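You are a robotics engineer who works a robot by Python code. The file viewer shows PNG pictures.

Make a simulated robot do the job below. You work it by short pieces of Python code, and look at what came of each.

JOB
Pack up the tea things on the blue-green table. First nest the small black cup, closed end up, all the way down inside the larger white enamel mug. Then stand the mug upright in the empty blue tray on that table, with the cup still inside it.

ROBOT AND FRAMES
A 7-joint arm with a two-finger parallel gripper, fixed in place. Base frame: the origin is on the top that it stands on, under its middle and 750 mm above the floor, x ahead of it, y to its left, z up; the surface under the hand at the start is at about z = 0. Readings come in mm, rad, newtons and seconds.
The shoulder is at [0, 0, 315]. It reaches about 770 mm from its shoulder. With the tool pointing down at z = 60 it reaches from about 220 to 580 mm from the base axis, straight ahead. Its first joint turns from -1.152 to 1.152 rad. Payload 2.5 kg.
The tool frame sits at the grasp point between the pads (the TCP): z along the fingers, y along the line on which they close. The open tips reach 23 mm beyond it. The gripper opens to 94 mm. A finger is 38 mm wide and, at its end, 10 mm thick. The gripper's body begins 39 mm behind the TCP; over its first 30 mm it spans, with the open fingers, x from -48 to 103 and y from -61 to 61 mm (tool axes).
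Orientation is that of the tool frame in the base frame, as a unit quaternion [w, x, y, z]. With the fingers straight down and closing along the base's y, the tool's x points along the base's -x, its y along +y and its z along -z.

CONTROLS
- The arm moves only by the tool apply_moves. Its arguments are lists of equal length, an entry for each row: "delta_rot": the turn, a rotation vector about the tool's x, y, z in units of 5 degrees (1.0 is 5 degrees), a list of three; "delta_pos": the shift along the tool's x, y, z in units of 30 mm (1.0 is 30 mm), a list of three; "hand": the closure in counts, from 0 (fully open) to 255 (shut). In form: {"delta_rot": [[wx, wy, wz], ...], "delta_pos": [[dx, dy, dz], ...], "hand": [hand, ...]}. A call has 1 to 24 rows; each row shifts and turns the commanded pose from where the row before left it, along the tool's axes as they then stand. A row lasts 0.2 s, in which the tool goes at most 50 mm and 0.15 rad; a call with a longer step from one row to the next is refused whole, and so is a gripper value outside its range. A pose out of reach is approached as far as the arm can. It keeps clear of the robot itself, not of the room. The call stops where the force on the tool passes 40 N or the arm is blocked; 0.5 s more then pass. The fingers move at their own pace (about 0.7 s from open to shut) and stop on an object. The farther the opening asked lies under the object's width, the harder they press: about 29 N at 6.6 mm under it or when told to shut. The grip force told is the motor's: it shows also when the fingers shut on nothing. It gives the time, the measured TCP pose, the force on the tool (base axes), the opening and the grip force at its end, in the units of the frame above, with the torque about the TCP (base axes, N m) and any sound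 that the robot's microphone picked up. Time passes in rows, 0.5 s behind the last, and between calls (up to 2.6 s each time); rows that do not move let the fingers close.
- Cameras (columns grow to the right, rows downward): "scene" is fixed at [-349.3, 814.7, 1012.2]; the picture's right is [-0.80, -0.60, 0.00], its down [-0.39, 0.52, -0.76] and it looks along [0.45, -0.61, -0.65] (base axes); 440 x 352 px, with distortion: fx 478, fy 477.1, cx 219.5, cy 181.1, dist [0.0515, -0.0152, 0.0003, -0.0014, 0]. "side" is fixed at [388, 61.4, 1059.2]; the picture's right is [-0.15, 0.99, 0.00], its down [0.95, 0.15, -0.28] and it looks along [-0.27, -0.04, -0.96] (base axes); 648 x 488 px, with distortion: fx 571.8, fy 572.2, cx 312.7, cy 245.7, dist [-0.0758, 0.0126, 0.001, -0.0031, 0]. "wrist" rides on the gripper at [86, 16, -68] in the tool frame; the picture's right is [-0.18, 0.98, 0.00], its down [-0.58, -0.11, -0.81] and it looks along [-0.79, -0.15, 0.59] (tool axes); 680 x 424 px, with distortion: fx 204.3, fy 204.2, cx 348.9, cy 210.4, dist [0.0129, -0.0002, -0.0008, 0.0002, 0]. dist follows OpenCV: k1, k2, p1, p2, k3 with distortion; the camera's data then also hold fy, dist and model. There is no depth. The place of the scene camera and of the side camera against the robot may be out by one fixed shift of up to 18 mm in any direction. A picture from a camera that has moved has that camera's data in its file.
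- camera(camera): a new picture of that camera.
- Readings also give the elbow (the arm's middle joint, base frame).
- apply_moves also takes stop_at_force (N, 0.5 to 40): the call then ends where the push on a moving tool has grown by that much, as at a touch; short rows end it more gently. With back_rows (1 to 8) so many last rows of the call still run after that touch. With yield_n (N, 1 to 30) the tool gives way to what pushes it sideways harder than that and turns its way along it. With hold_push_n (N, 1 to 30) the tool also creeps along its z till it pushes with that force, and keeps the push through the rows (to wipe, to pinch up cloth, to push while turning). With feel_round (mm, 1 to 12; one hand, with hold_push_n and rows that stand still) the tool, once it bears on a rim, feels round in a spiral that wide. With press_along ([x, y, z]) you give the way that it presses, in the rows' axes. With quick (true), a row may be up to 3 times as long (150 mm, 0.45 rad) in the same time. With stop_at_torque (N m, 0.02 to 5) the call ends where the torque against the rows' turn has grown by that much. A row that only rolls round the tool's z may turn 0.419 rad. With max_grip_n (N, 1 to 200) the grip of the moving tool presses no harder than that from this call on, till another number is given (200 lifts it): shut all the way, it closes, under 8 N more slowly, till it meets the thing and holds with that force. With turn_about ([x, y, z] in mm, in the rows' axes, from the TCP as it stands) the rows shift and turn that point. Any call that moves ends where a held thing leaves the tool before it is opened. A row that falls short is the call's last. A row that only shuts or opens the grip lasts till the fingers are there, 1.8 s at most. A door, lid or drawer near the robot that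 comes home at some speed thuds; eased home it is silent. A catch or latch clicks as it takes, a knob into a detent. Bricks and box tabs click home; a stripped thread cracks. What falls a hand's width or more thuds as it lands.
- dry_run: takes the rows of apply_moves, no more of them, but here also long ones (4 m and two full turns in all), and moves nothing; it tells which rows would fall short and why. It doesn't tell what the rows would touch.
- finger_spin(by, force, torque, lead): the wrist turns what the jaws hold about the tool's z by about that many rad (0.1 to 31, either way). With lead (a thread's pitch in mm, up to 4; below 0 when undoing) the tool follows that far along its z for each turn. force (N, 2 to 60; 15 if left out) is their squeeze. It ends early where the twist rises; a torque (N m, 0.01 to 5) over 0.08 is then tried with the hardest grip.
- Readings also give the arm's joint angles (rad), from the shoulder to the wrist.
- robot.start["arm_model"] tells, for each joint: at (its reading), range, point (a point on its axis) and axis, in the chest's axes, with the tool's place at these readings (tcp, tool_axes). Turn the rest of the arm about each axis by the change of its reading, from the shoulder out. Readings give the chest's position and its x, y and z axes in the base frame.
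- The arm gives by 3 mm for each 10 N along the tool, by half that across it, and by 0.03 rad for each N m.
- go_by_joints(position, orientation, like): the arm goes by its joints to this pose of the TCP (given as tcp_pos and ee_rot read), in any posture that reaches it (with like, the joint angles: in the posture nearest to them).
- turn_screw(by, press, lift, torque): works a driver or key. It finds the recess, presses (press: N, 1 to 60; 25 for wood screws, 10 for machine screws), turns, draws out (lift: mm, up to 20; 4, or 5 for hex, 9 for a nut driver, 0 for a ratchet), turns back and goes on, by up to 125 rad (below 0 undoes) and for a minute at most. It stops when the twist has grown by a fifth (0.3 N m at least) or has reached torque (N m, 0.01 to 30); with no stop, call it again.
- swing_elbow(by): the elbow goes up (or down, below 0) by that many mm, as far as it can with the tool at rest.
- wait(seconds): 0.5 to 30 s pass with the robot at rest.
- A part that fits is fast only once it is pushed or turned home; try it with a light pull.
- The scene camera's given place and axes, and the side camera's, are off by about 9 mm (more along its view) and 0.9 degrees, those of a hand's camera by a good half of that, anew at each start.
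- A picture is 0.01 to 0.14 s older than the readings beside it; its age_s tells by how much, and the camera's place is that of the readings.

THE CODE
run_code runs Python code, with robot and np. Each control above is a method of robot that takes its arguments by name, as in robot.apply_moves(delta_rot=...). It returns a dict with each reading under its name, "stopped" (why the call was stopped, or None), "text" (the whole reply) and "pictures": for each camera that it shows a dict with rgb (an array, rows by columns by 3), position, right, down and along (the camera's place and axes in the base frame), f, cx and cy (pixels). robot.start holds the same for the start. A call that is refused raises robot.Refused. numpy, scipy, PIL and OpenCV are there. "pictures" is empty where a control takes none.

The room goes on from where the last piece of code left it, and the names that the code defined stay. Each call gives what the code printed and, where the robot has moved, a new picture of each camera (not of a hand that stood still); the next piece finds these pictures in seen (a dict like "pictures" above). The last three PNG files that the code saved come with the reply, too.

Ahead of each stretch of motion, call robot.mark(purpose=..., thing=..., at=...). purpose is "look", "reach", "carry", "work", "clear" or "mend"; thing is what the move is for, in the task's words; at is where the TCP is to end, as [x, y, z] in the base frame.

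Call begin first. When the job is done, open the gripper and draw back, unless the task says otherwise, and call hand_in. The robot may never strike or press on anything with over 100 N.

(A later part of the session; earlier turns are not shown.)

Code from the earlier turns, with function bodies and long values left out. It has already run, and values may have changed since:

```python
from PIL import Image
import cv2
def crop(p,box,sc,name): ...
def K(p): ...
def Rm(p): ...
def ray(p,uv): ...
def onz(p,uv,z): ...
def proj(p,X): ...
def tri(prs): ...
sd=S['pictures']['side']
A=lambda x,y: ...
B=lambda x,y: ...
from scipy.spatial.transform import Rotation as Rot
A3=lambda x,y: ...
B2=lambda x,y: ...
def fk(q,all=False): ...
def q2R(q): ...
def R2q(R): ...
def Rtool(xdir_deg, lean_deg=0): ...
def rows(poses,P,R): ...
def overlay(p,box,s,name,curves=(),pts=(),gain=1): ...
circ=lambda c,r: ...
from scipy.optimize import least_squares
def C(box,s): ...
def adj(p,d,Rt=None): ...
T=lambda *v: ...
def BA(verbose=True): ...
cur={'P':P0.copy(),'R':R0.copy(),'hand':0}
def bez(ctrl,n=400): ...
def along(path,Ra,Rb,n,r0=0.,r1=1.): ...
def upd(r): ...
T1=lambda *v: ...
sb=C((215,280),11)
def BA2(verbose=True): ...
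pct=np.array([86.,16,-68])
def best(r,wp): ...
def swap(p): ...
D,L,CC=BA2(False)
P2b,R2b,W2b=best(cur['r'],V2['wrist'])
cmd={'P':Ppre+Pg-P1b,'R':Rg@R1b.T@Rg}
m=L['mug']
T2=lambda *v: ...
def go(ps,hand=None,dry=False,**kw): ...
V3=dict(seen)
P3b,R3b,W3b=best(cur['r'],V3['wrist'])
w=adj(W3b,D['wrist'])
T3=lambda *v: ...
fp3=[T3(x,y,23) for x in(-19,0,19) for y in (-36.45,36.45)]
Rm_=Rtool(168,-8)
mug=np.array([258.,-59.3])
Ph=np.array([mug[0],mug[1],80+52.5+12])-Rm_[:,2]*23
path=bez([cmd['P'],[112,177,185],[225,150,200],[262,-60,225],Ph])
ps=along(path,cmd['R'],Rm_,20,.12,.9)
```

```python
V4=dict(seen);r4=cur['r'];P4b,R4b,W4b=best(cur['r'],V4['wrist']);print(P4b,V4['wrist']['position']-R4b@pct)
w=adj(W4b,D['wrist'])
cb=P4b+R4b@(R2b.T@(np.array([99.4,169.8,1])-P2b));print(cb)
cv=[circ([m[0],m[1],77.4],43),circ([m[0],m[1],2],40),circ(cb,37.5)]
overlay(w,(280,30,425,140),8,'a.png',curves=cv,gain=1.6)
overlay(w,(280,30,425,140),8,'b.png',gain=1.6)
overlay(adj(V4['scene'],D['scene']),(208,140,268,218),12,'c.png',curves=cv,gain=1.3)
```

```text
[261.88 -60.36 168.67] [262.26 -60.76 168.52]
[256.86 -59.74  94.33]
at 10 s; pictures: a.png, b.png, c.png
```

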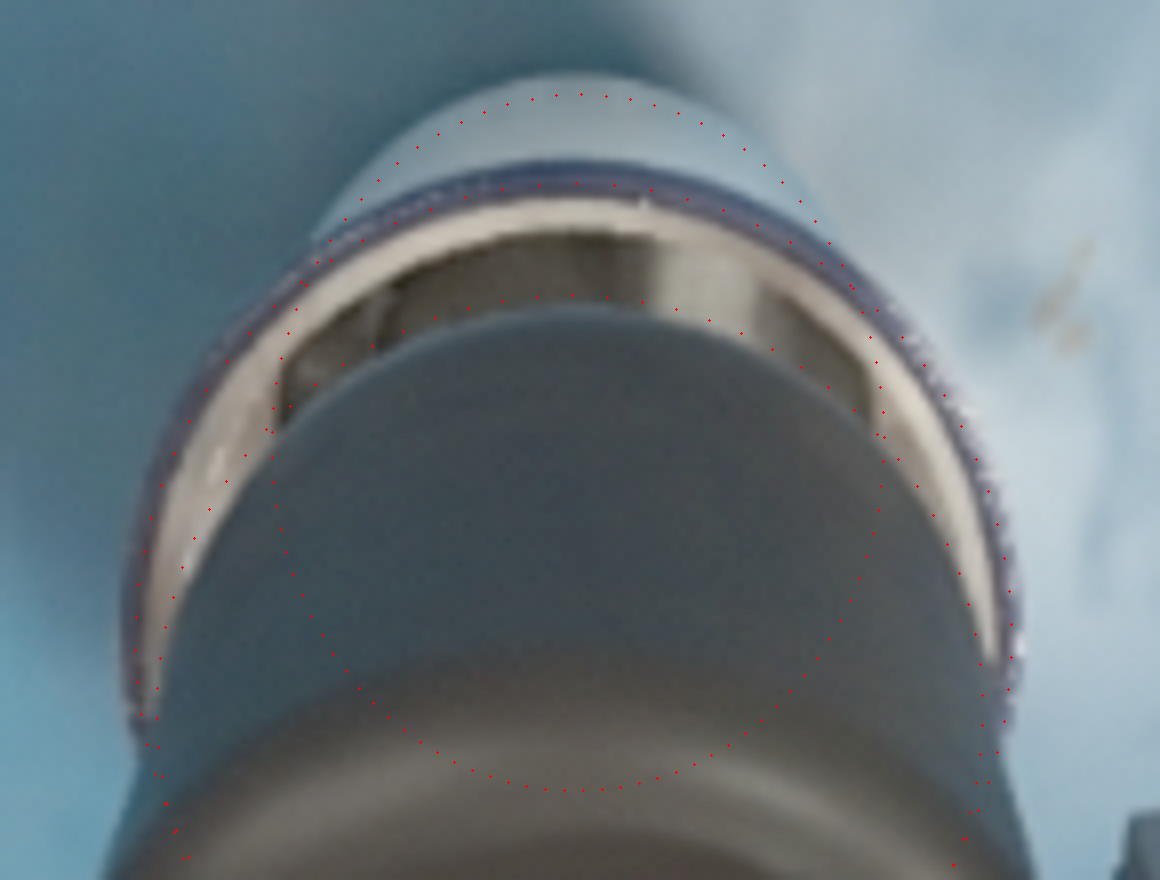

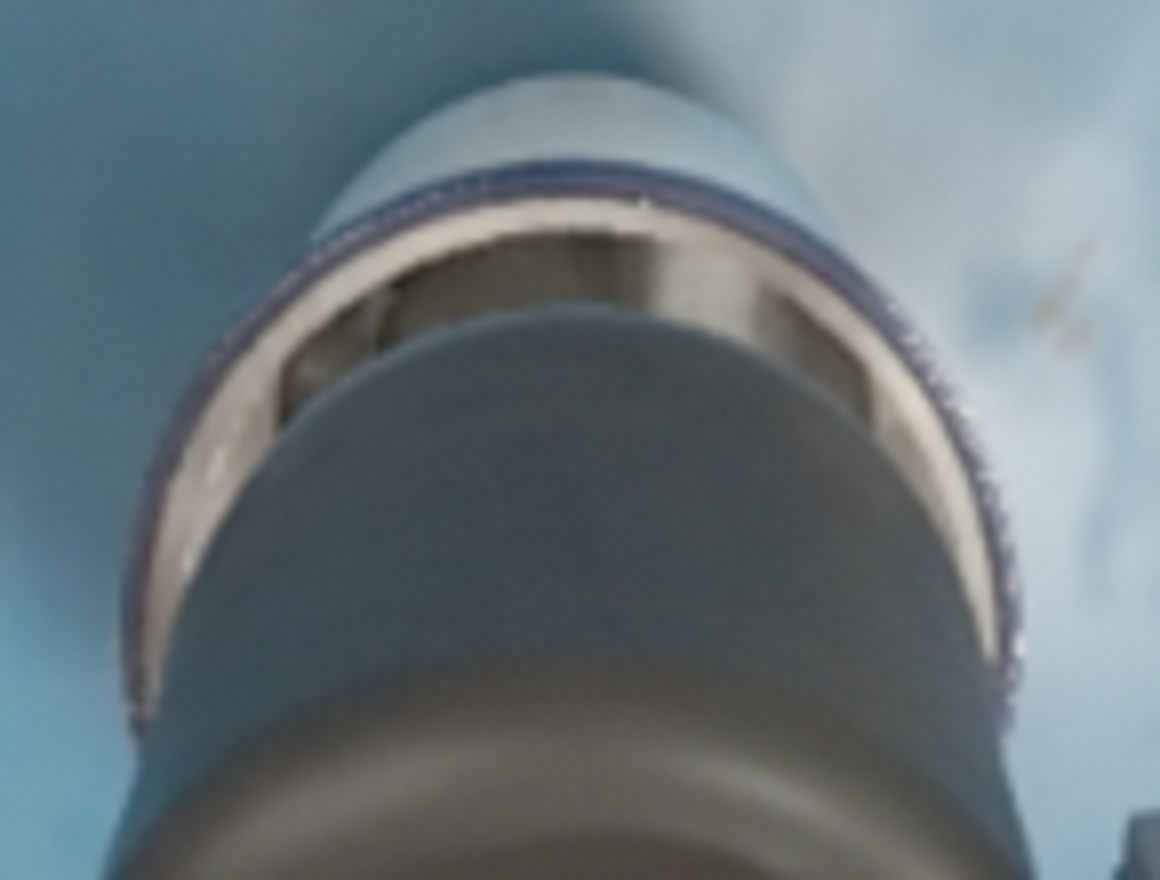

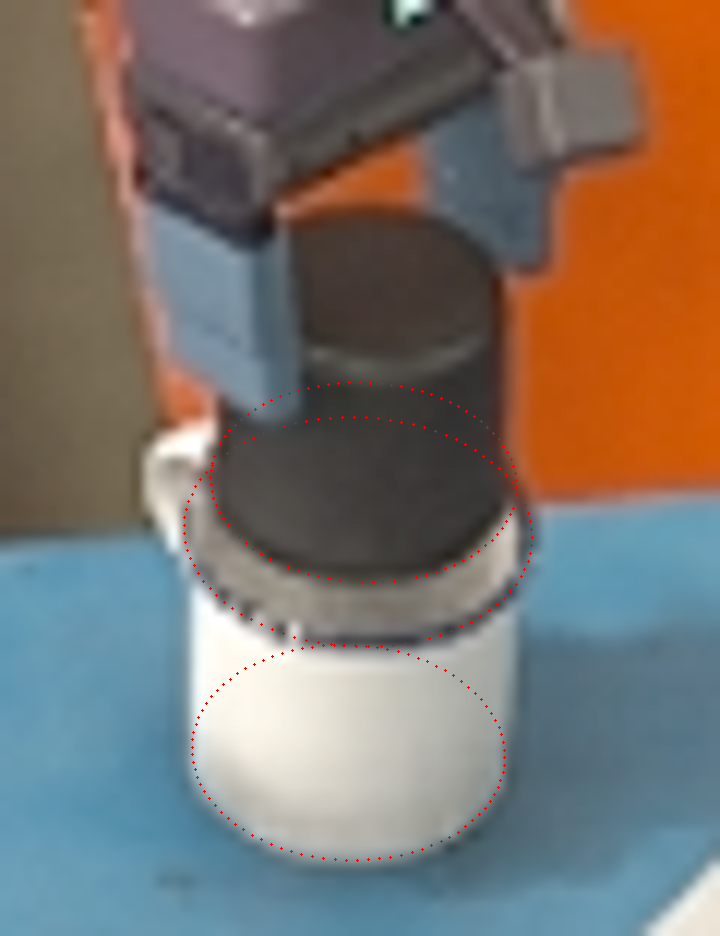

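```python
a4=C((280,30),8)
def fitc(p,uvs,z,r=None):
    X=np.array([onz(p,uv,z)[:2] for uv in uvs])
    o=least_squares(lambda x:np.linalg.norm(X-x[:2],axis=1)-(x[2] if r is None else r),[*X.mean(0)+[10,0],40]);return o.x,np.abs(o.fun).max()
rimp=[a4(*q) for q in[(133,680),(135,580),(163,465),(222,360),(310,268),(420,206),(500,184),(575,178),(660,186),(750,213),(850,277),(930,365),(985,475),(1009,580),(1010,660)]]
inn=[a4(*q) for q in[(290,358),(340,311),(400,274),(480,242),(570,231),(650,237),(790,291),(862,358)]]
cbp=[a4(*q) for q in[(168,640),(210,530),(290,422),(380,353),(480,314),(570,304),(660,314),(760,349),(860,419),(940,525),(985,630)]]
for z in (76,78): print(z,'rim',fitc(w,rimp,z),'inner',fitc(w,inn,z-5))
for z in (93,95): print(z,'cup',fitc(w,cbp,z),fitc(w,cbp,z,37))
print(onz(adj(sd,D['side']),sb(222,840),60))
```

```text
76 rim (array([258.33, -60.31,  43.53]), np.float64(0.15025907811738648)) inner (array([259.41, -60.32,  40.27]), np.float64(0.19641531918568234))
78 rim (array([257.58, -59.99,  43.01]), np.float64(0.1484668963877951)) inner (array([258.68, -60.01,  39.8 ]), np.float64(0.19414045211269837))
93 cup (array([258.62, -59.82,  38.3 ]), np.float64(0.23544365145304624)) (array([257.16, -59.25,  40.  ]), np.float64(0.9696252259609821))
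95 cup (array([257.79, -59.48,  37.79]), np.float64(0.232318629393248)) (array([256.9 , -59.13,  40.  ]), np.float64(0.672939003178314))
[330.27 -74.4   60.  ]
at 10 s; pictures: none, as the robot has not moved
```

```python
Pin=cmd['P']+np.array([.4,-.5,-62.5])
robot.mark(purpose='carry',thing='small black cup',at=Pin.tolist())
ps=[(cmd['P']+(Pin-cmd['P'])*np.array([min(1,u*4),min(1,u*4),u]),cmd['R']) for u in np.cumsum([3,5,5,5,5,5,5,5,5,5,5,4,3,1.5,1])/62.5]
r=go(ps,255,stop_at_force=3.5)
```

```text
every row is in reach max step 5.0041966388222585
time: 11.9
tcp_pos: [261.8, -60.8, 150.7]
ee_rot: [-0.068, 0.102, 0.992, 0.009]
wrist_force: [1.4, -0.5, 0.7]
torque: [0.04, -0.06, 0.02]
width: 72.9
gripper_force: 16.6
joint angles: [0.164, 0.4, -0.07, 2.309, 0.049, 0.574, -0.07]
elbow: [142.2, -23.6, 582.0]
joints allow a turn about the tool's z of: [4.014, -3.665]
chest position: [-0.6, 0.1, 315.1]
chest axes: [[1.0, 0.0, 0.0], [0.0, 1.0, 0.0], [0.0, 0.0, 1.0]]
stopped in row 6: the force on the tool changed by as much as was asked; the commanded pose now lies on the row's line, as far along as the tool got
cmd [261.8 -60.8 150.7] fk [261.83 -60.84 150.62]
at 12 s; pictures: scene, wrist, side
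```

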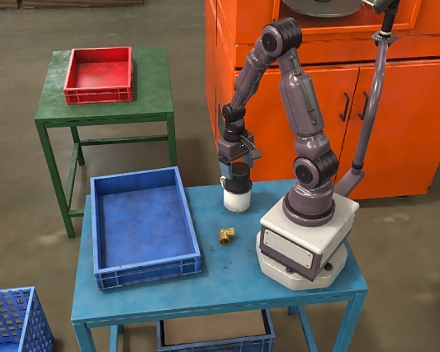

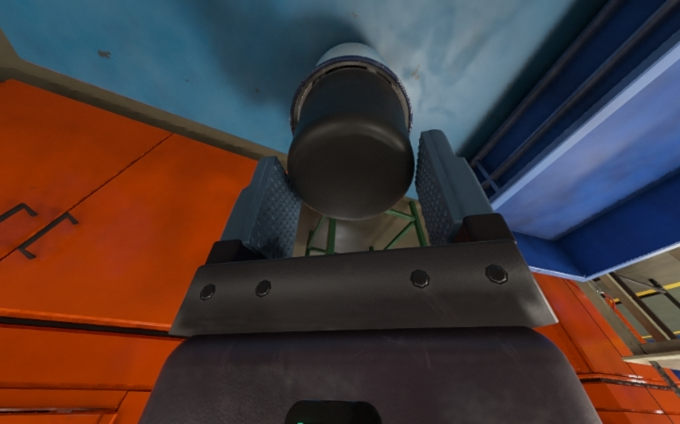

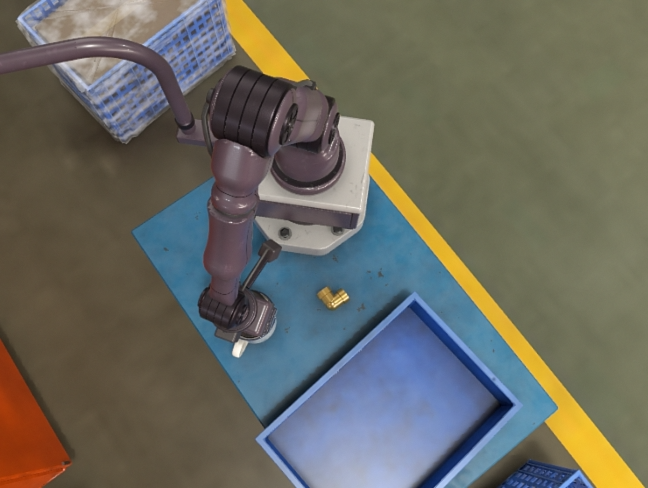

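```python
V5=dict(seen);r5=cur['r'];P5b,R5b,W5b=best(cur['r'],V5['wrist']);print(P5b)
w=adj(W5b,D['wrist'])
cb=P5b+R5b@(R4b.T@(np.array([258,-59.6,94.3])-P4b));print(cb)
cv=[circ([258,-60.1,77],43.2),circ(cb,37.9)]
overlay(w,(280,30,425,150),8,'a.png',curves=cv,gain=1.6)
overlay(adj(V5['scene'],D['scene']),(208,140,268,218),12,'c.png',gain=1.3)
print(robot.wait(seconds=0.5)['text'])
```

```text
[261.88 -60.88 150.74]
[258.18 -60.03  76.36]
time: 12.4
tcp_pos: [261.9, -60.1, 150.5]
ee_rot: [-0.069, 0.102, 0.992, 0.009]
wrist_force: [0.1, 0.8, -0.1]
mean force: [0.25, 0.23, 0.98]
torque: [0.04, -0.04, -0.01]
width: 72.9
gripper_force: 17.1
joint angles: [0.166, 0.398, -0.07, 2.311, 0.049, 0.574, -0.072]
elbow: [138.7, -25.4, 579.2]
chest position: [-0.6, 0.1, 315.1]
chest axes: [[1.0, 0.0, 0.0], [0.0, 1.0, 0.0], [0.0, 0.0, 1.0]]
at 12 s; pictures: scene, wrist, side, a.png, c.png
```

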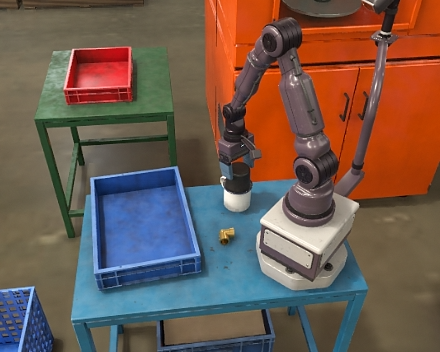

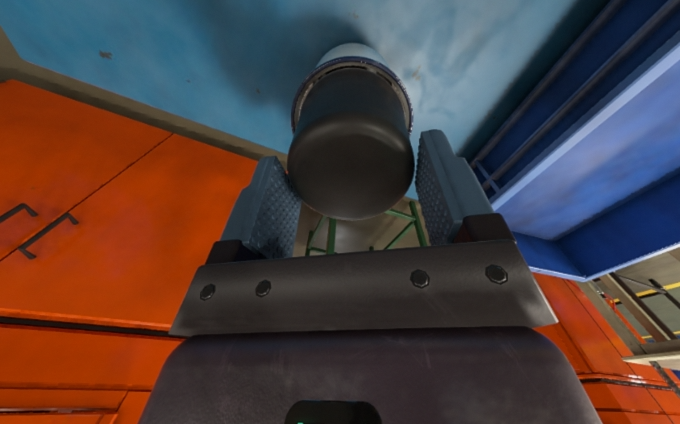

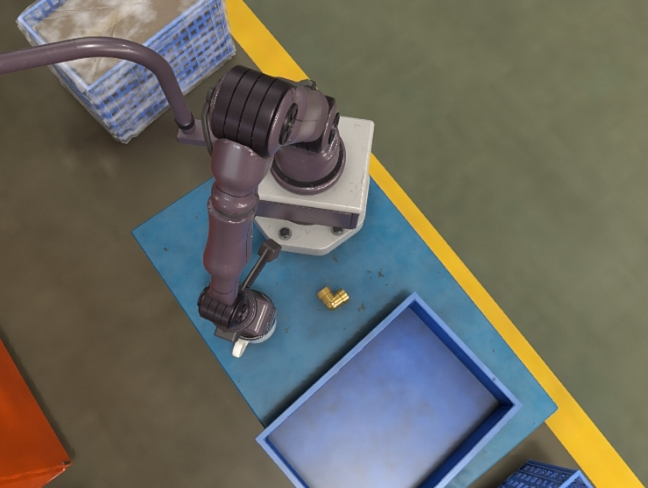

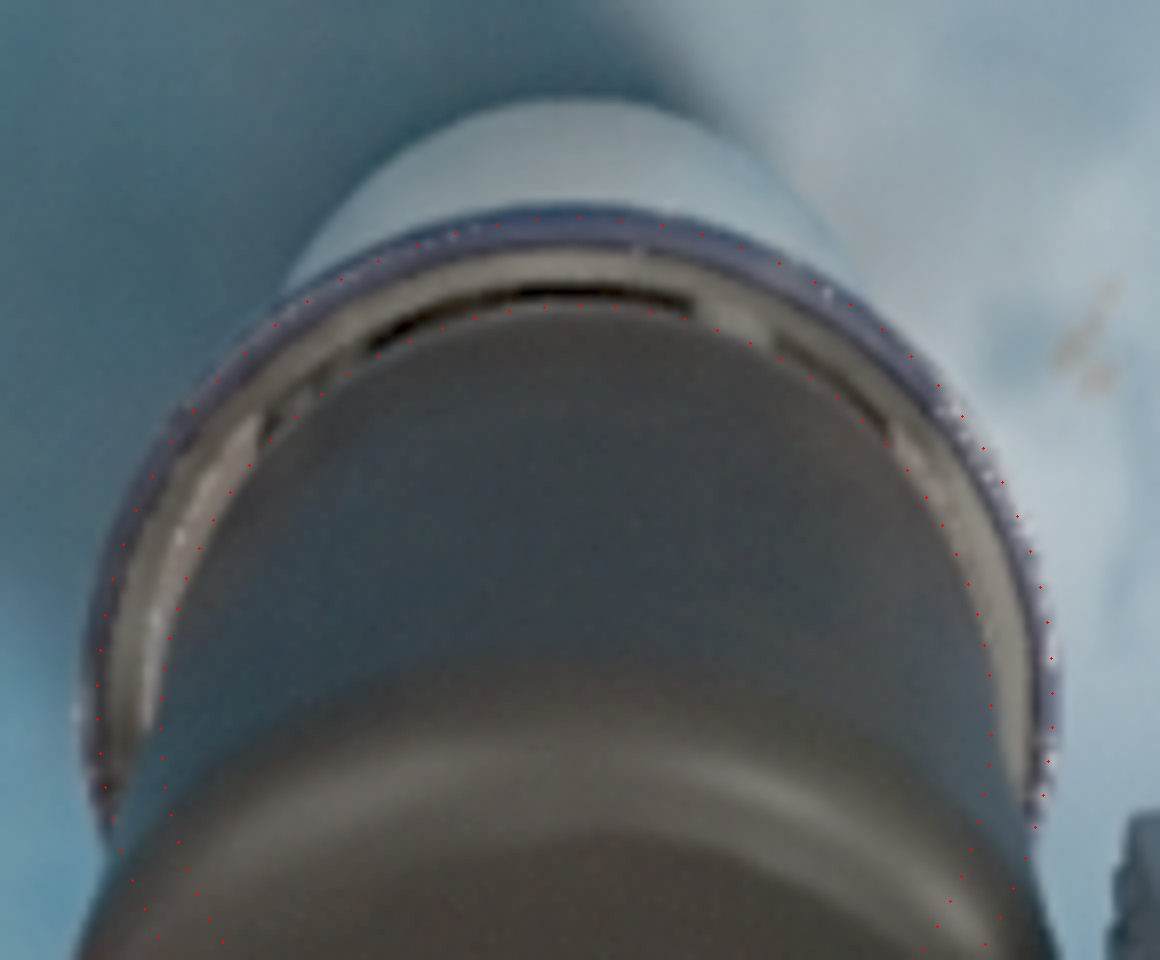

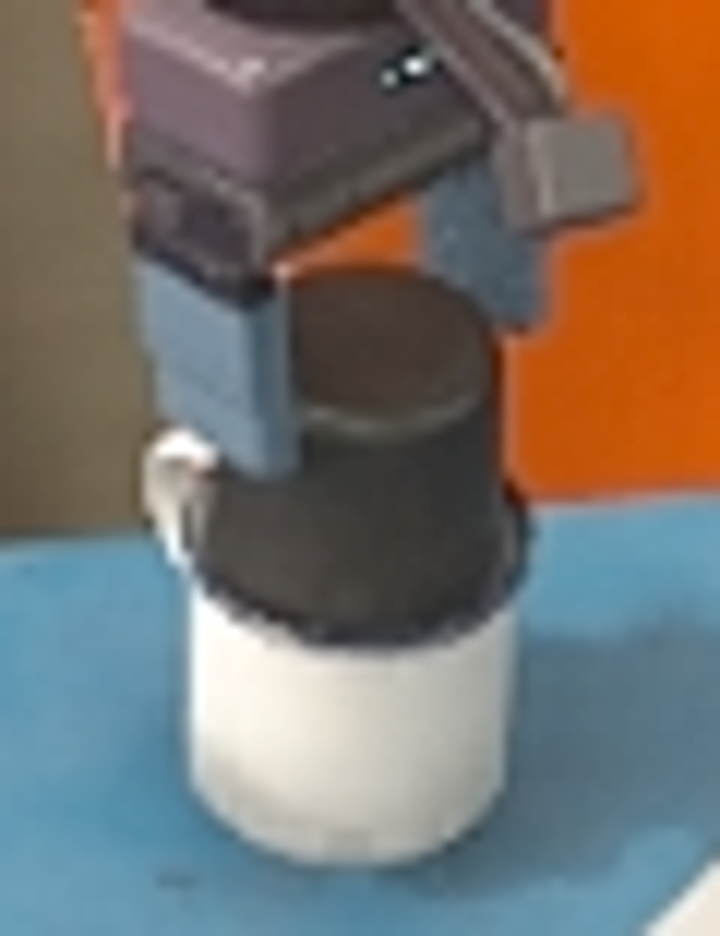

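```python
V6=dict(seen)
rr=[robot.camera(camera='wrist') for i in range(6)]
print(rr[0].keys(),rr[0]['text'])
img=np.mean([q['pictures']['wrist']['rgb'].astype(float) for q in rr],0)
ws=[robot.wait(seconds=0.5) for i in range(3)]
for q in ws: print(q['mean force'],q['torque'],q['tcp_pos'],q['joint angles'])
p6=dict(rr[-1]['pictures']['wrist']);p6['rgb']=img.round().astype(np.uint8)
P6b,R6b,W6b=best(ws[-1],p6);w=adj(W6b,D['wrist']);print(P6b)
overlay(w,(280,30,425,150),8,'a.png',gain=1.8)
```

```text
dict_keys(['stopped', 'text', 'taken', 'pictures']) taken
[0.52, 0.71, -0.23] [0.01, -0.01, -0.04] [261.9, -60.1, 150.5] [0.166, 0.4, -0.07, 2.311, 0.049, 0.574, -0.07]
[0.27, 0.46, -0.25] [0.0, -0.03, 0.01] [261.9, -60.1, 150.5] [0.166, 0.4, -0.07, 2.311, 0.049, 0.574, -0.07]
[0.32, 0.62, -0.38] [0.02, -0.03, -0.03] [261.9, -60.2, 150.5] [0.166, 0.4, -0.07, 2.311, 0.049, 0.574, -0.07]
[261.34 -60.94 150.44]
at 14 s; pictures: scene, wrist, side, a.png
```

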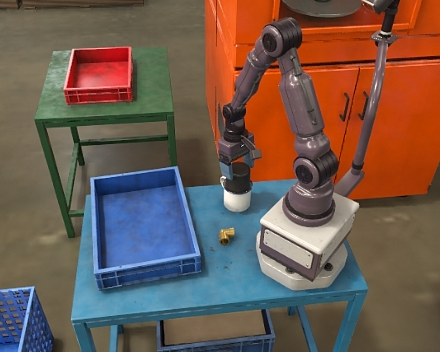

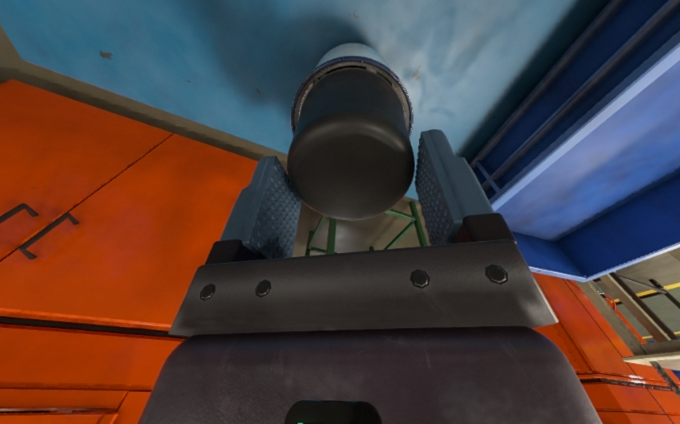

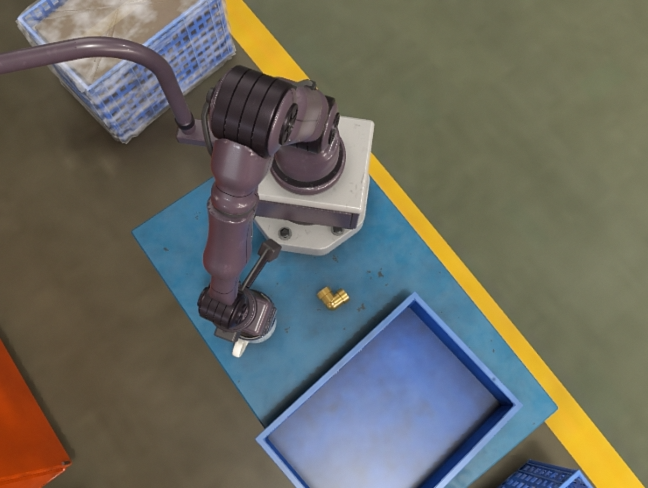

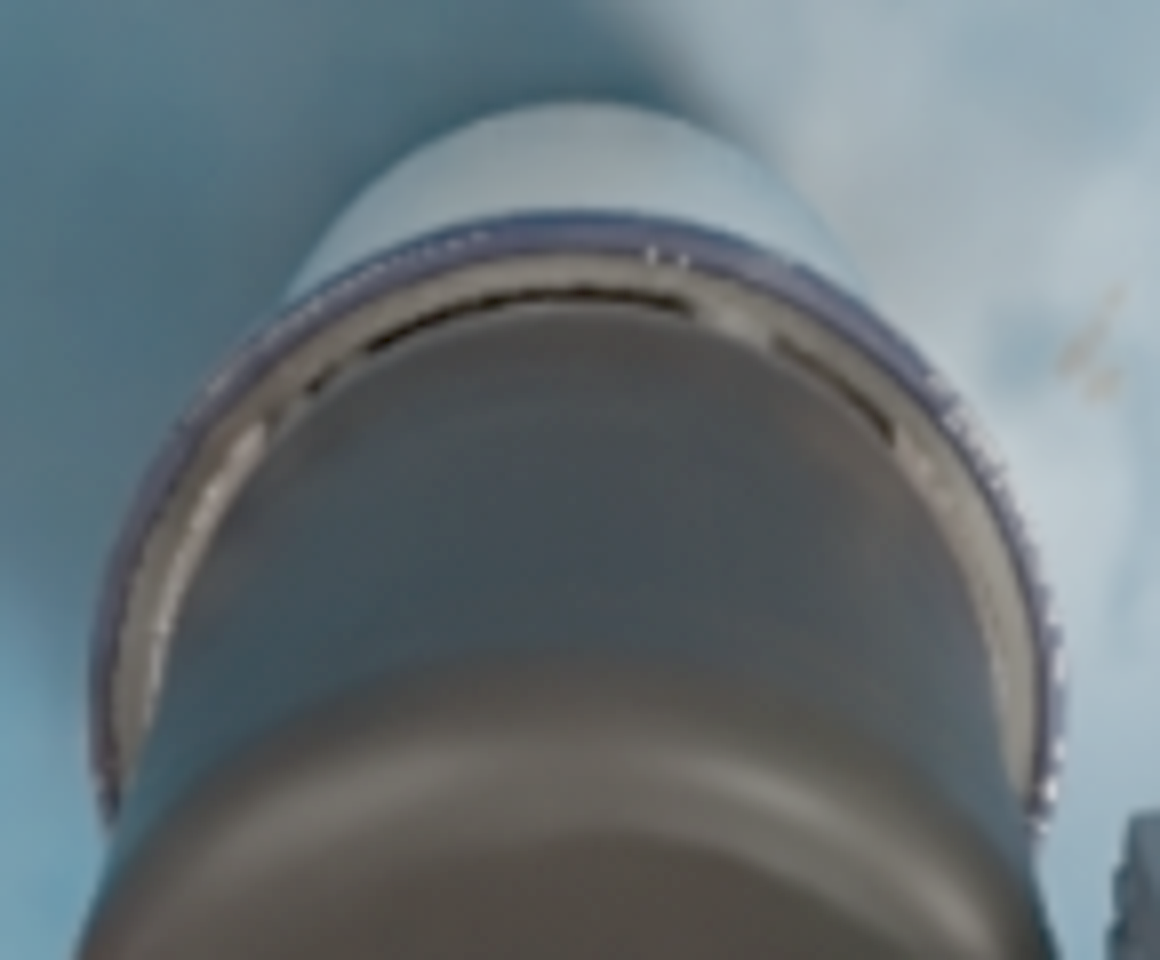

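```python
from scipy.ndimage import map_coordinates,gaussian_filter1d
def polar(p,c,z,angs,rs):
    out=np.zeros((len(angs),len(rs),3))
    for i,a in enumerate(np.radians(angs)):
        uv=proj(p,np.c_[c[0]+rs*np.cos(a),c[1]+rs*np.sin(a),rs*0+z])
        for k in range(3): out[i,:,k]=map_coordinates(p['rgb'][:,:,k].astype(float),[uv[:,1],uv[:,0]],order=3)
    return out
angs=np.arange(70,270,.25);rs=np.arange(33,50,.04)
po=polar(w,(257.6,-60.3),77,angs[::4],rs[::4])
im=Image.fromarray((255*(np.clip(po,0,255)/255)**(1/1.8)).astype(np.uint8).transpose(1,0,2)).resize((1000,680),Image.BICUBIC)
im=np.array(im)
for k in range(34,50,2): im[int((k-33)*40),::6]=(255,0,0);cv2.putText(im,str(k),(0,int((k-33)*40)),0,.5,(255,255,0))
for a in range(80,270,20): cv2.putText(im,str(a),((a-70)*5-12,670),0,.5,(255,255,0))
Image.fromarray(im).save('a.png')
```

```text
at 14 s; pictures: a.png
```

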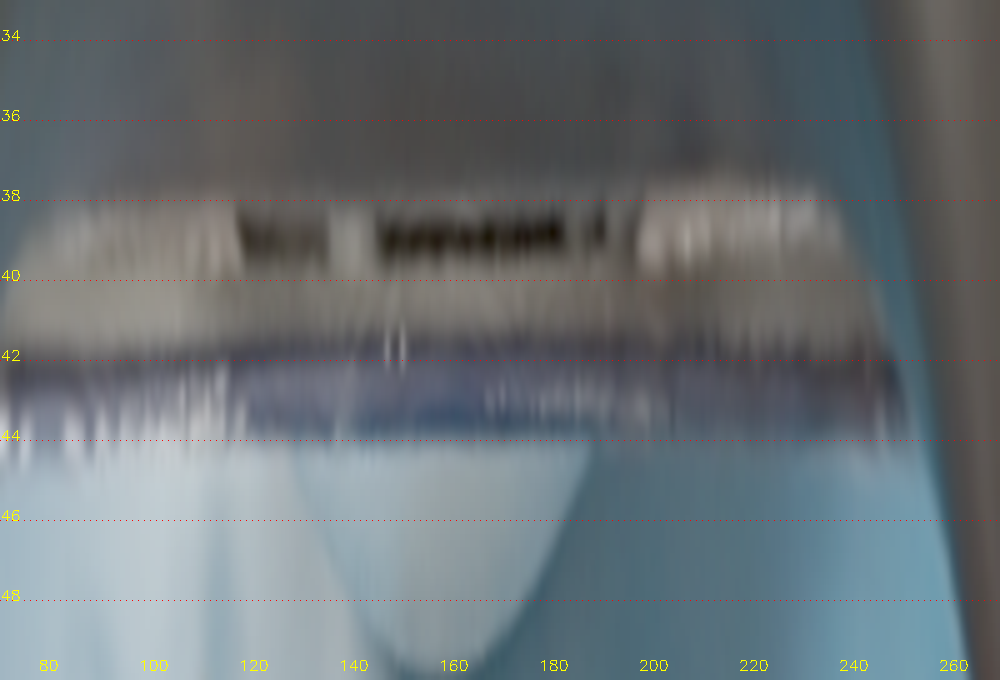

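```python
cmd['R']=Rm_
Pin=cmd['P']+np.array([-.3,0,-44.5])
robot.mark(purpose='carry',thing='small black cup',at=Pin.tolist())
st=np.cumsum([1.5,2.5,3,4,5,5,5,5,5,4,2.5,1,1]);
ps=[(cmd['P']+(Pin-cmd['P'])*np.array([1,1,u]),cmd['R']) for u in st/st[-1]]
r=go(ps,255,stop_at_force=7)
```

```text
every row is in reach max step 5.0
time: 15.2
tcp_pos: [260.5, -61.6, 150.5]
ee_rot: [-0.07, 0.103, 0.992, 0.009]
wrist_force: [0.9, -0.9, 0.1]
torque: [-0.07, -0.02, 0.0]
width: 72.8
gripper_force: 16.7
joint angles: [0.162, 0.403, -0.072, 2.309, 0.047, 0.571, -0.066]
elbow: [142.8, -23.9, 576.5]
joints allow a turn about the tool's z of: [4.014, -3.665]
chest position: [-0.6, 0.1, 315.1]
chest axes: [[1.0, 0.0, 0.0], [0.0, 1.0, 0.0], [0.0, 0.0, 1.0]]
stopped in row 4: the force on the tool changed by as much as was asked; the commanded pose now lies on the row's line, as far along as the tool got
cmd [260.5 -61.6 150.5] fk [261.77 -61.16 149.76]
at 15 s; pictures: scene, wrist, side
```

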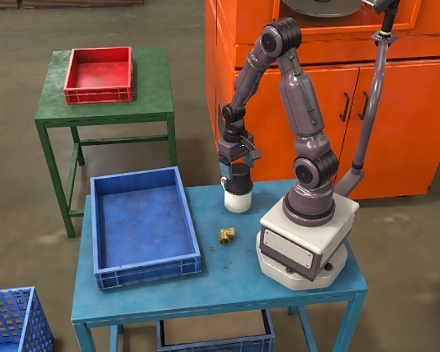

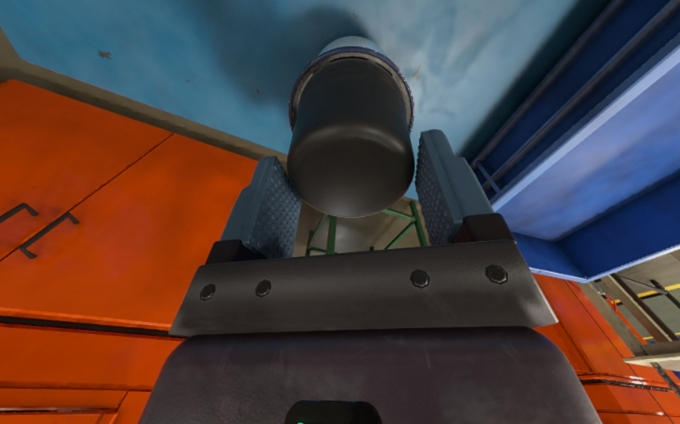

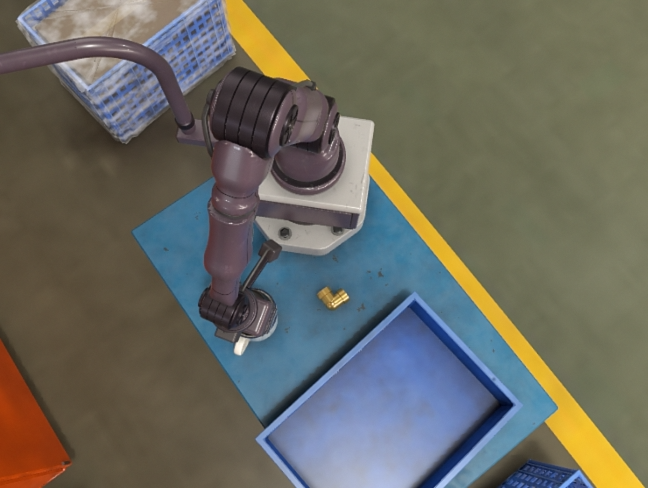

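```python
def avg(cam,n=6):
    rr=[robot.camera(camera=cam)['pictures'][cam] for i in range(n)]
    p=dict(rr[-1]);p['rgb']=np.mean([q['rgb'].astype(float) for q in rr],0).round().astype(np.uint8);return p
r7=cur['r'];V7={k:avg(k) for k in('wrist','scene','side')}
P7b,R7b,W7b=best(r7,V7['wrist']);w=adj(W7b,D['wrist']);print(P7b)
cv=[circ([257.6,-60.3,77],43.),circ([257.6,-60.3,4],41.5)]
overlay(w,(270,25,435,230),5,'a.png',curves=cv,gain=1.8)
overlay(adj(W6b,D['wrist']),(270,25,435,230),5,'b.png',curves=cv,gain=1.8)
Image.fromarray(np.hstack([np.array(Image.open('b.png')),np.array(Image.open('a.png'))])).save('a.png')
def pair(pa,pb,box,s,name,gain=1.2):
    overlay(pa,box,s,'t1.jpg',gain=gain);overlay(pb,box,s,'t2.jpg',gain=gain)
    Image.fromarray(np.hstack([np.array(Image.open('t1.jpg')),np.array(Image.open('t2.jpg'))])).save(name)
pair(V6['scene'],V7['scene'],(208,140,268,218),11,'b.png')
pair(V6['side'],V7['side'],(205,280,290,365),8,'c.png')
```

```text
[261.   -61.4  149.92]
at 15 s; pictures: a.png, b.png, c.png
```

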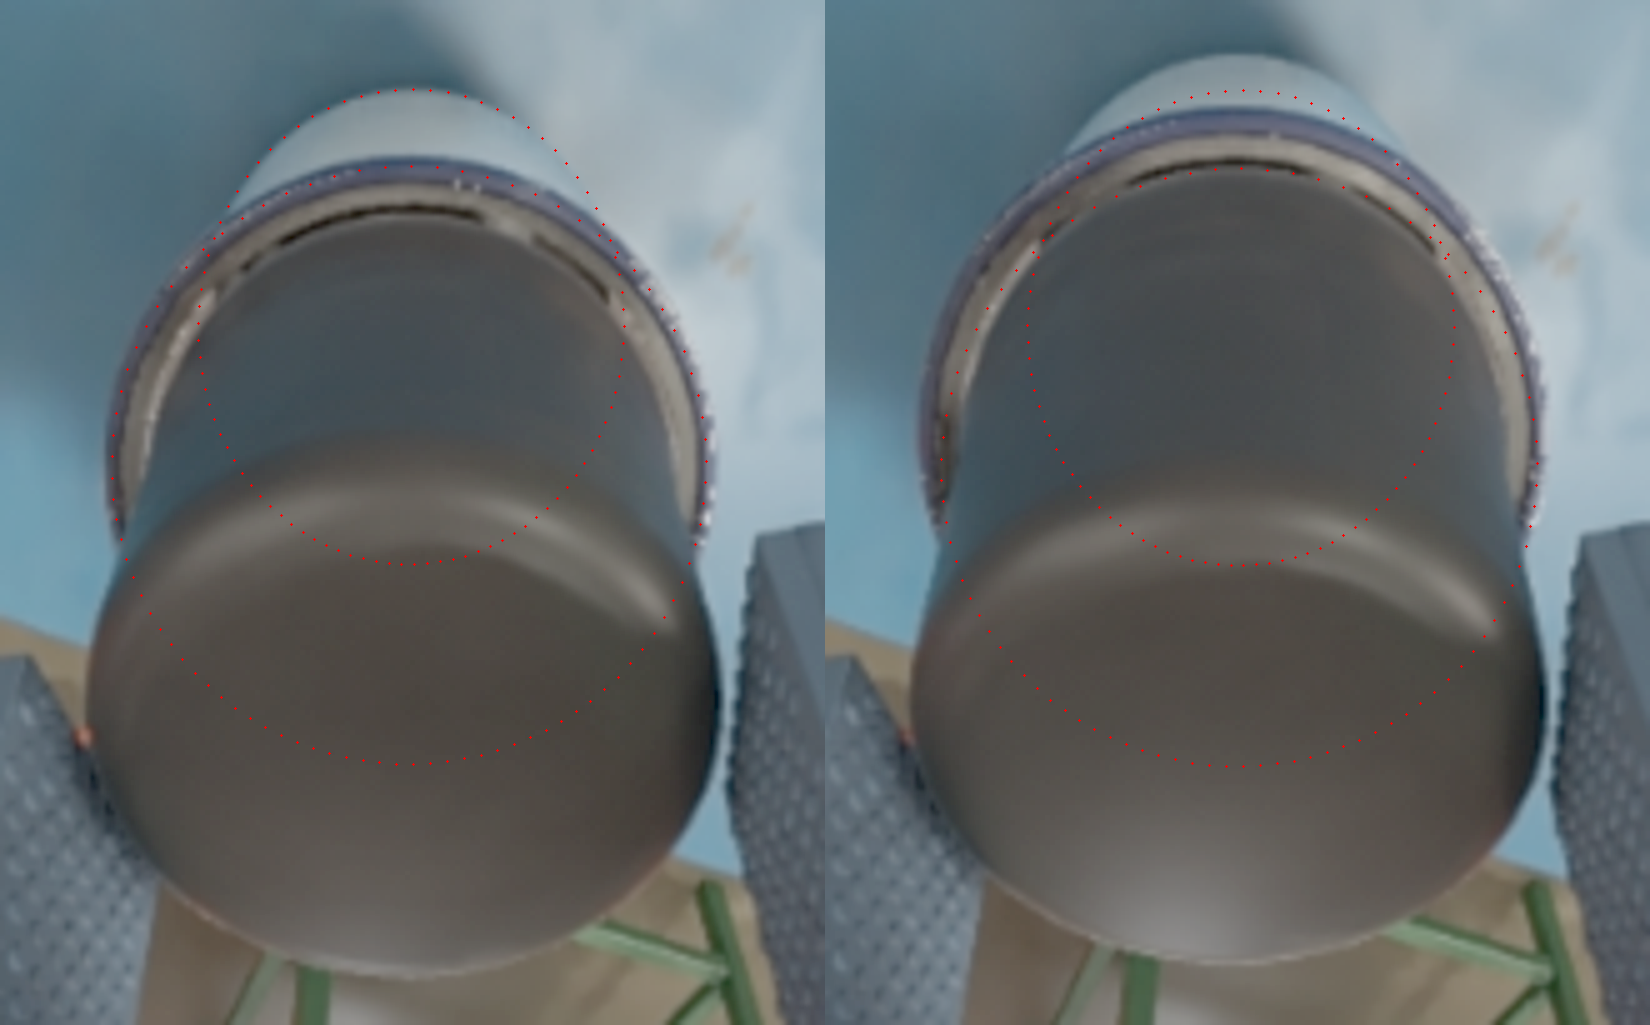

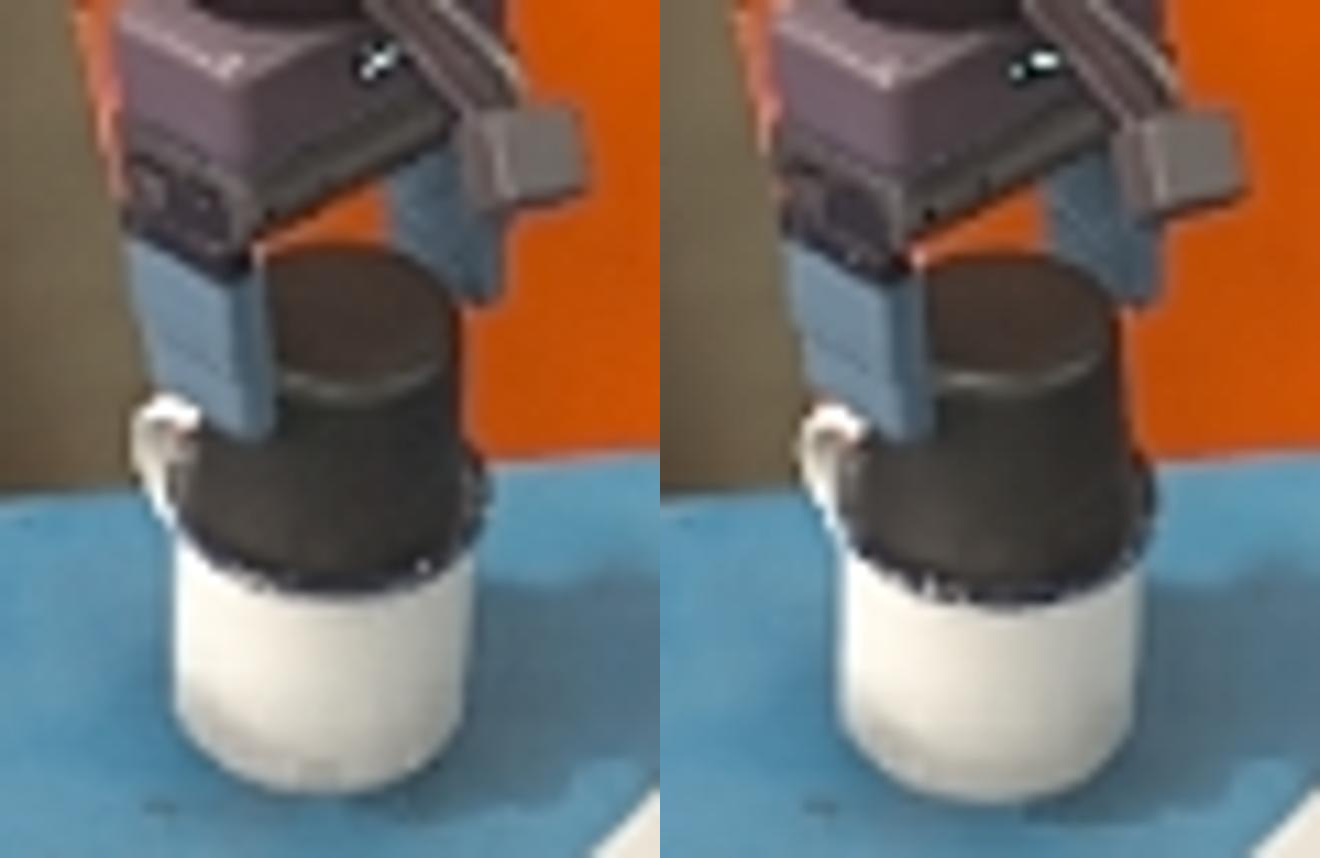

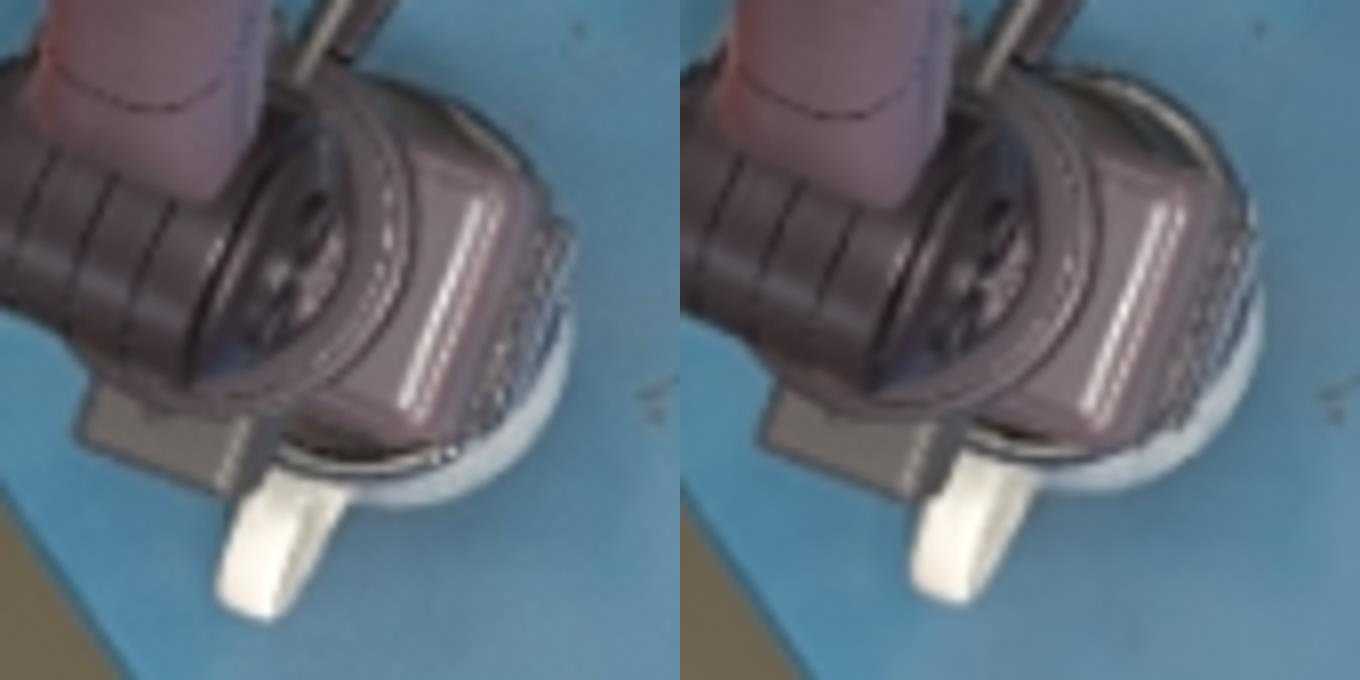

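```python
w6=adj(W6b,D['wrist']);w7=adj(W7b,D['wrist'])
u_far=np.array([np.cos(np.radians(-12)),np.sin(np.radians(-12)),0]);u_y=Rm_[:,1]
for nm,p in(('6',w6),('7',w7)):
    g=p['rgb'][:,348:356].astype(float).mean((1,2));d=np.gradient(gaussian_filter1d(g,.6))
    pk=[(i+ .5*(abs(d[i-1])-abs(d[i+1]))/(abs(d[i-1])-2*abs(d[i])+abs(d[i+1])),d[i]) for i in range(25,225) if abs(d[i])>1.5 and abs(d[i])>=abs(d[i-1]) and abs(d[i])>=abs(d[i+1])]
    print(nm,[(round(a,1),round(b)) for a,b in pk])
piv=P6b+R6b[:,2]*21
def cupcurves(tilt,dz,dx=0):
    out=[]
    for z,rad in((76.1,37.9),(75+58,33.7),(75+63,25)):
        X=circ([257.3,-60.1,z],rad)
        X=piv+Rot.from_rotvec(u_y*np.radians(tilt)).apply(X-piv)+[0,0,dz]+u_far*dx
        out.append(X)
    return out
def feats(*a):
    cs=[proj(w6,X) for X in cupcurves(*a)];return np.array([cs[0][:,1].min(),cs[2][:,1].min(),cs[1][:,1].max(),np.ptp(cs[1][:,0])])
print(feats(0,0))
for a in((5,0),(0,1),(0,0,1)): print(a,feats(*a)-feats(0,0))
def polpic(w,c,z,name):
    po=polar(w,c,z,angs[::4],rs[::4])
    im=np.array(Image.fromarray((255*(np.clip(po,0,255)/255)**(1/1.8)).astype(np.uint8).transpose(1,0,2)).resize((1000,680),Image.BICUBIC))
    for k in range(34,50,2): im[int((k-33)*40),::6]=(255,0,0);cv2.putText(im,str(k),(0,int((k-33)*40)),0,.5,(255,255,0))
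    for a in range(80,270,20): cv2.putText(im,str(a),((a-70)*5-12,670),0,.5,(255,255,0))
    Image.fromarray(im).save(name)
polpic(w7,(252.8,-58.7),77,'a.png')
```

```text
6 [(np.float64(38.9), -2), (np.float64(42.8), 20), (np.float64(47.9), 3), (np.float64(51.6), 2), (np.float64(55.7), -29), (np.float64(61.9), 13), (np.float64(65.0), -24), (np.float64(121.1), 2), (np.float64(133.5), -3), (np.float64(217.2), 7), (np.float64(220.4), -8)]
7 [(np.float64(31.7), -2), (np.float64(35.6), 19), (np.float64(40.0), 3), (np.float64(42.6), 3), (np.float64(45.8), -27), (np.float64(52.1), 15), (np.float64(55.8), -27), (np.float64(57.8), 9), (np.float64(60.1), -4), (np.float64(124.3), 2), (np.float64(137.3), -4), (np.float64(218.0), -9), (np.float64(221.8), -2)]
[ 67.3  135.04 216.21 125.77]
(5, 0) [-7.88  4.11 -2.89  0.34]
(0, 1) [0.39 1.05 1.11 0.82]
(0, 0, 1) [ 1.96  2.13  0.99 -0.83]
at 15 s; pictures: a.png
```

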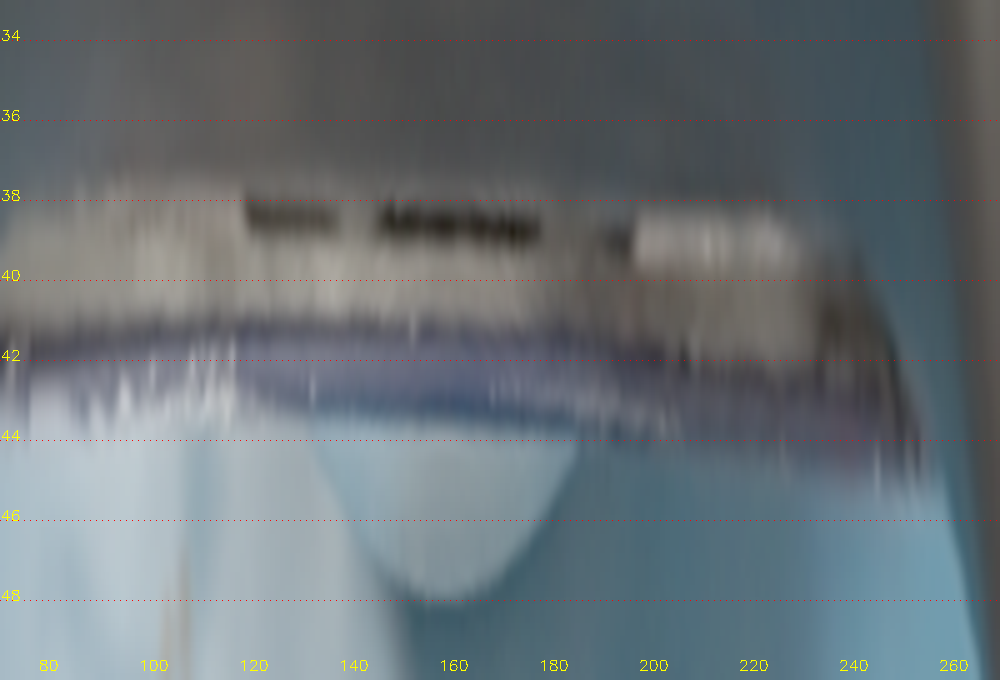

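```python
cmd['P']=P7b.copy();cmd['R']=Rm_
piv7=P7b+Rm_[:,2]*21
Rt=Rot.from_rotvec(u_y*np.radians(5.3))
far=piv7+Rt.apply(np.array([257.3,-60.1,75.3])+u_far*37.9-piv)+[0,0,1]-u_far*.8
print(far)
ps=[]
for sh,an,dz in[(1.3,0,0),(2.6,0,0),(2.9,1,0),(2.9,2.1,0),(2.9,3.2,0),(2.9,4.3,.3),(2.8,5.3,1),(2.6,5.3,3.5),(2.4,5.3,6),(2.3,5.3,8)]:
    Q=Rot.from_rotvec(-u_y*np.radians(an))
    ps.append((far+Q.apply(P7b-far)+u_far*sh-[0,0,dz],Q.as_matrix()@Rm_))
print(ps[-1])
robot.mark(purpose='mend',thing='small black cup',at=ps[-1][0].tolist())
r=go(ps,255,stop_at_force=4.5)
```

```text
[288.18 -67.27  72.61]
(array([256.38, -60.41, 139.02]), array([[-0.98,  0.21, -0.05],
       [ 0.21,  0.98,  0.01],
       [ 0.05, -0.  , -1.  ]]))
every row is in reach max step 2.5079872407968926
time: 17.5
tcp_pos: [257.4, -60.7, 137.6]
ee_rot: [-0.026, 0.104, 0.994, 0.002]
wrist_force: [0.3, 0.2, -0.1]
torque: [0.05, 0.01, -0.01]
width: 72.8
gripper_force: 16.6
joint angles: [0.169, 0.401, -0.063, 2.386, 0.059, 0.407, -0.075]
elbow: [137.7, -24.8, 579.8]
joints allow a turn about the tool's z of: [4.014, -3.84]
chest position: [-0.6, 0.1, 315.1]
chest axes: [[1.0, 0.0, 0.0], [0.0, 1.0, 0.0], [0.0, 0.0, 1.0]]
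cmd [256.38 -60.41 139.02] fk [256.57 -59.65 138.03]
at 18 s; pictures: scene, wrist, side
```

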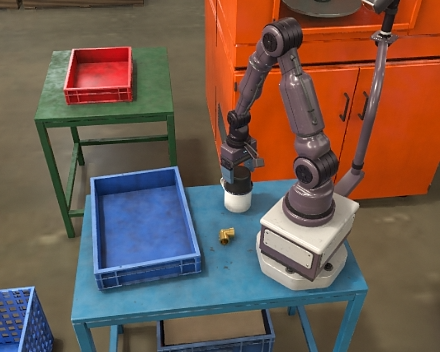

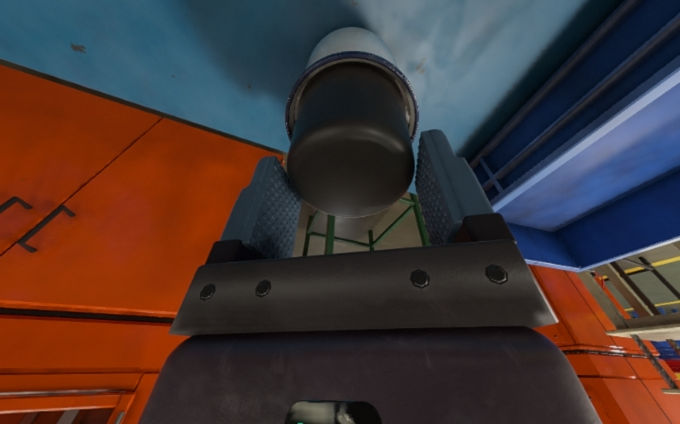

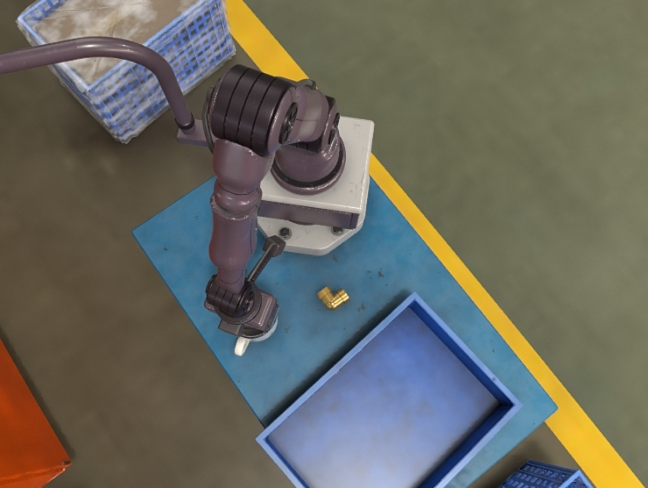

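```python
V8=dict(seen);r8=cur['r']
Pin=cmd['P']+np.array([-.5,0,-35.5])
robot.mark(purpose='carry',thing='small black cup',at=Pin.tolist())
st=np.cumsum([3,5,5,5,5,5,4,2.5,1]);
ps=[(cmd['P']+(Pin-cmd['P'])*u,cmd['R']) for u in st/st[-1]]
r=go(ps,255,stop_at_force=4.5)
```

```text
every row is in reach max step 5.00049590875401
time: 20.1
tcp_pos: [255.7, -59.4, 104.1]
ee_rot: [-0.026, 0.104, 0.994, 0.002]
wrist_force: [-1.8, 0.7, 0.0]
torque: [-0.01, -0.02, -0.01]
width: 72.8
gripper_force: 16.9
joint angles: [0.188, 0.531, -0.044, 2.375, 0.073, 0.288, -0.089]
elbow: [171.0, -31.5, 562.2]
joints allow a turn about the tool's z of: [4.189, -4.014]
chest position: [-0.6, 0.1, 315.1]
chest axes: [[1.0, 0.0, 0.0], [0.0, 1.0, 0.0], [0.0, 0.0, 1.0]]
stopped in row 9: the force on the tool changed by as much as was asked; the commanded pose now lies on the row's line, as far along as the tool got
cmd [255.7 -59.4 104.1] fk [256.45 -60.16 103.78]
at 20 s; pictures: scene, wrist, side
```

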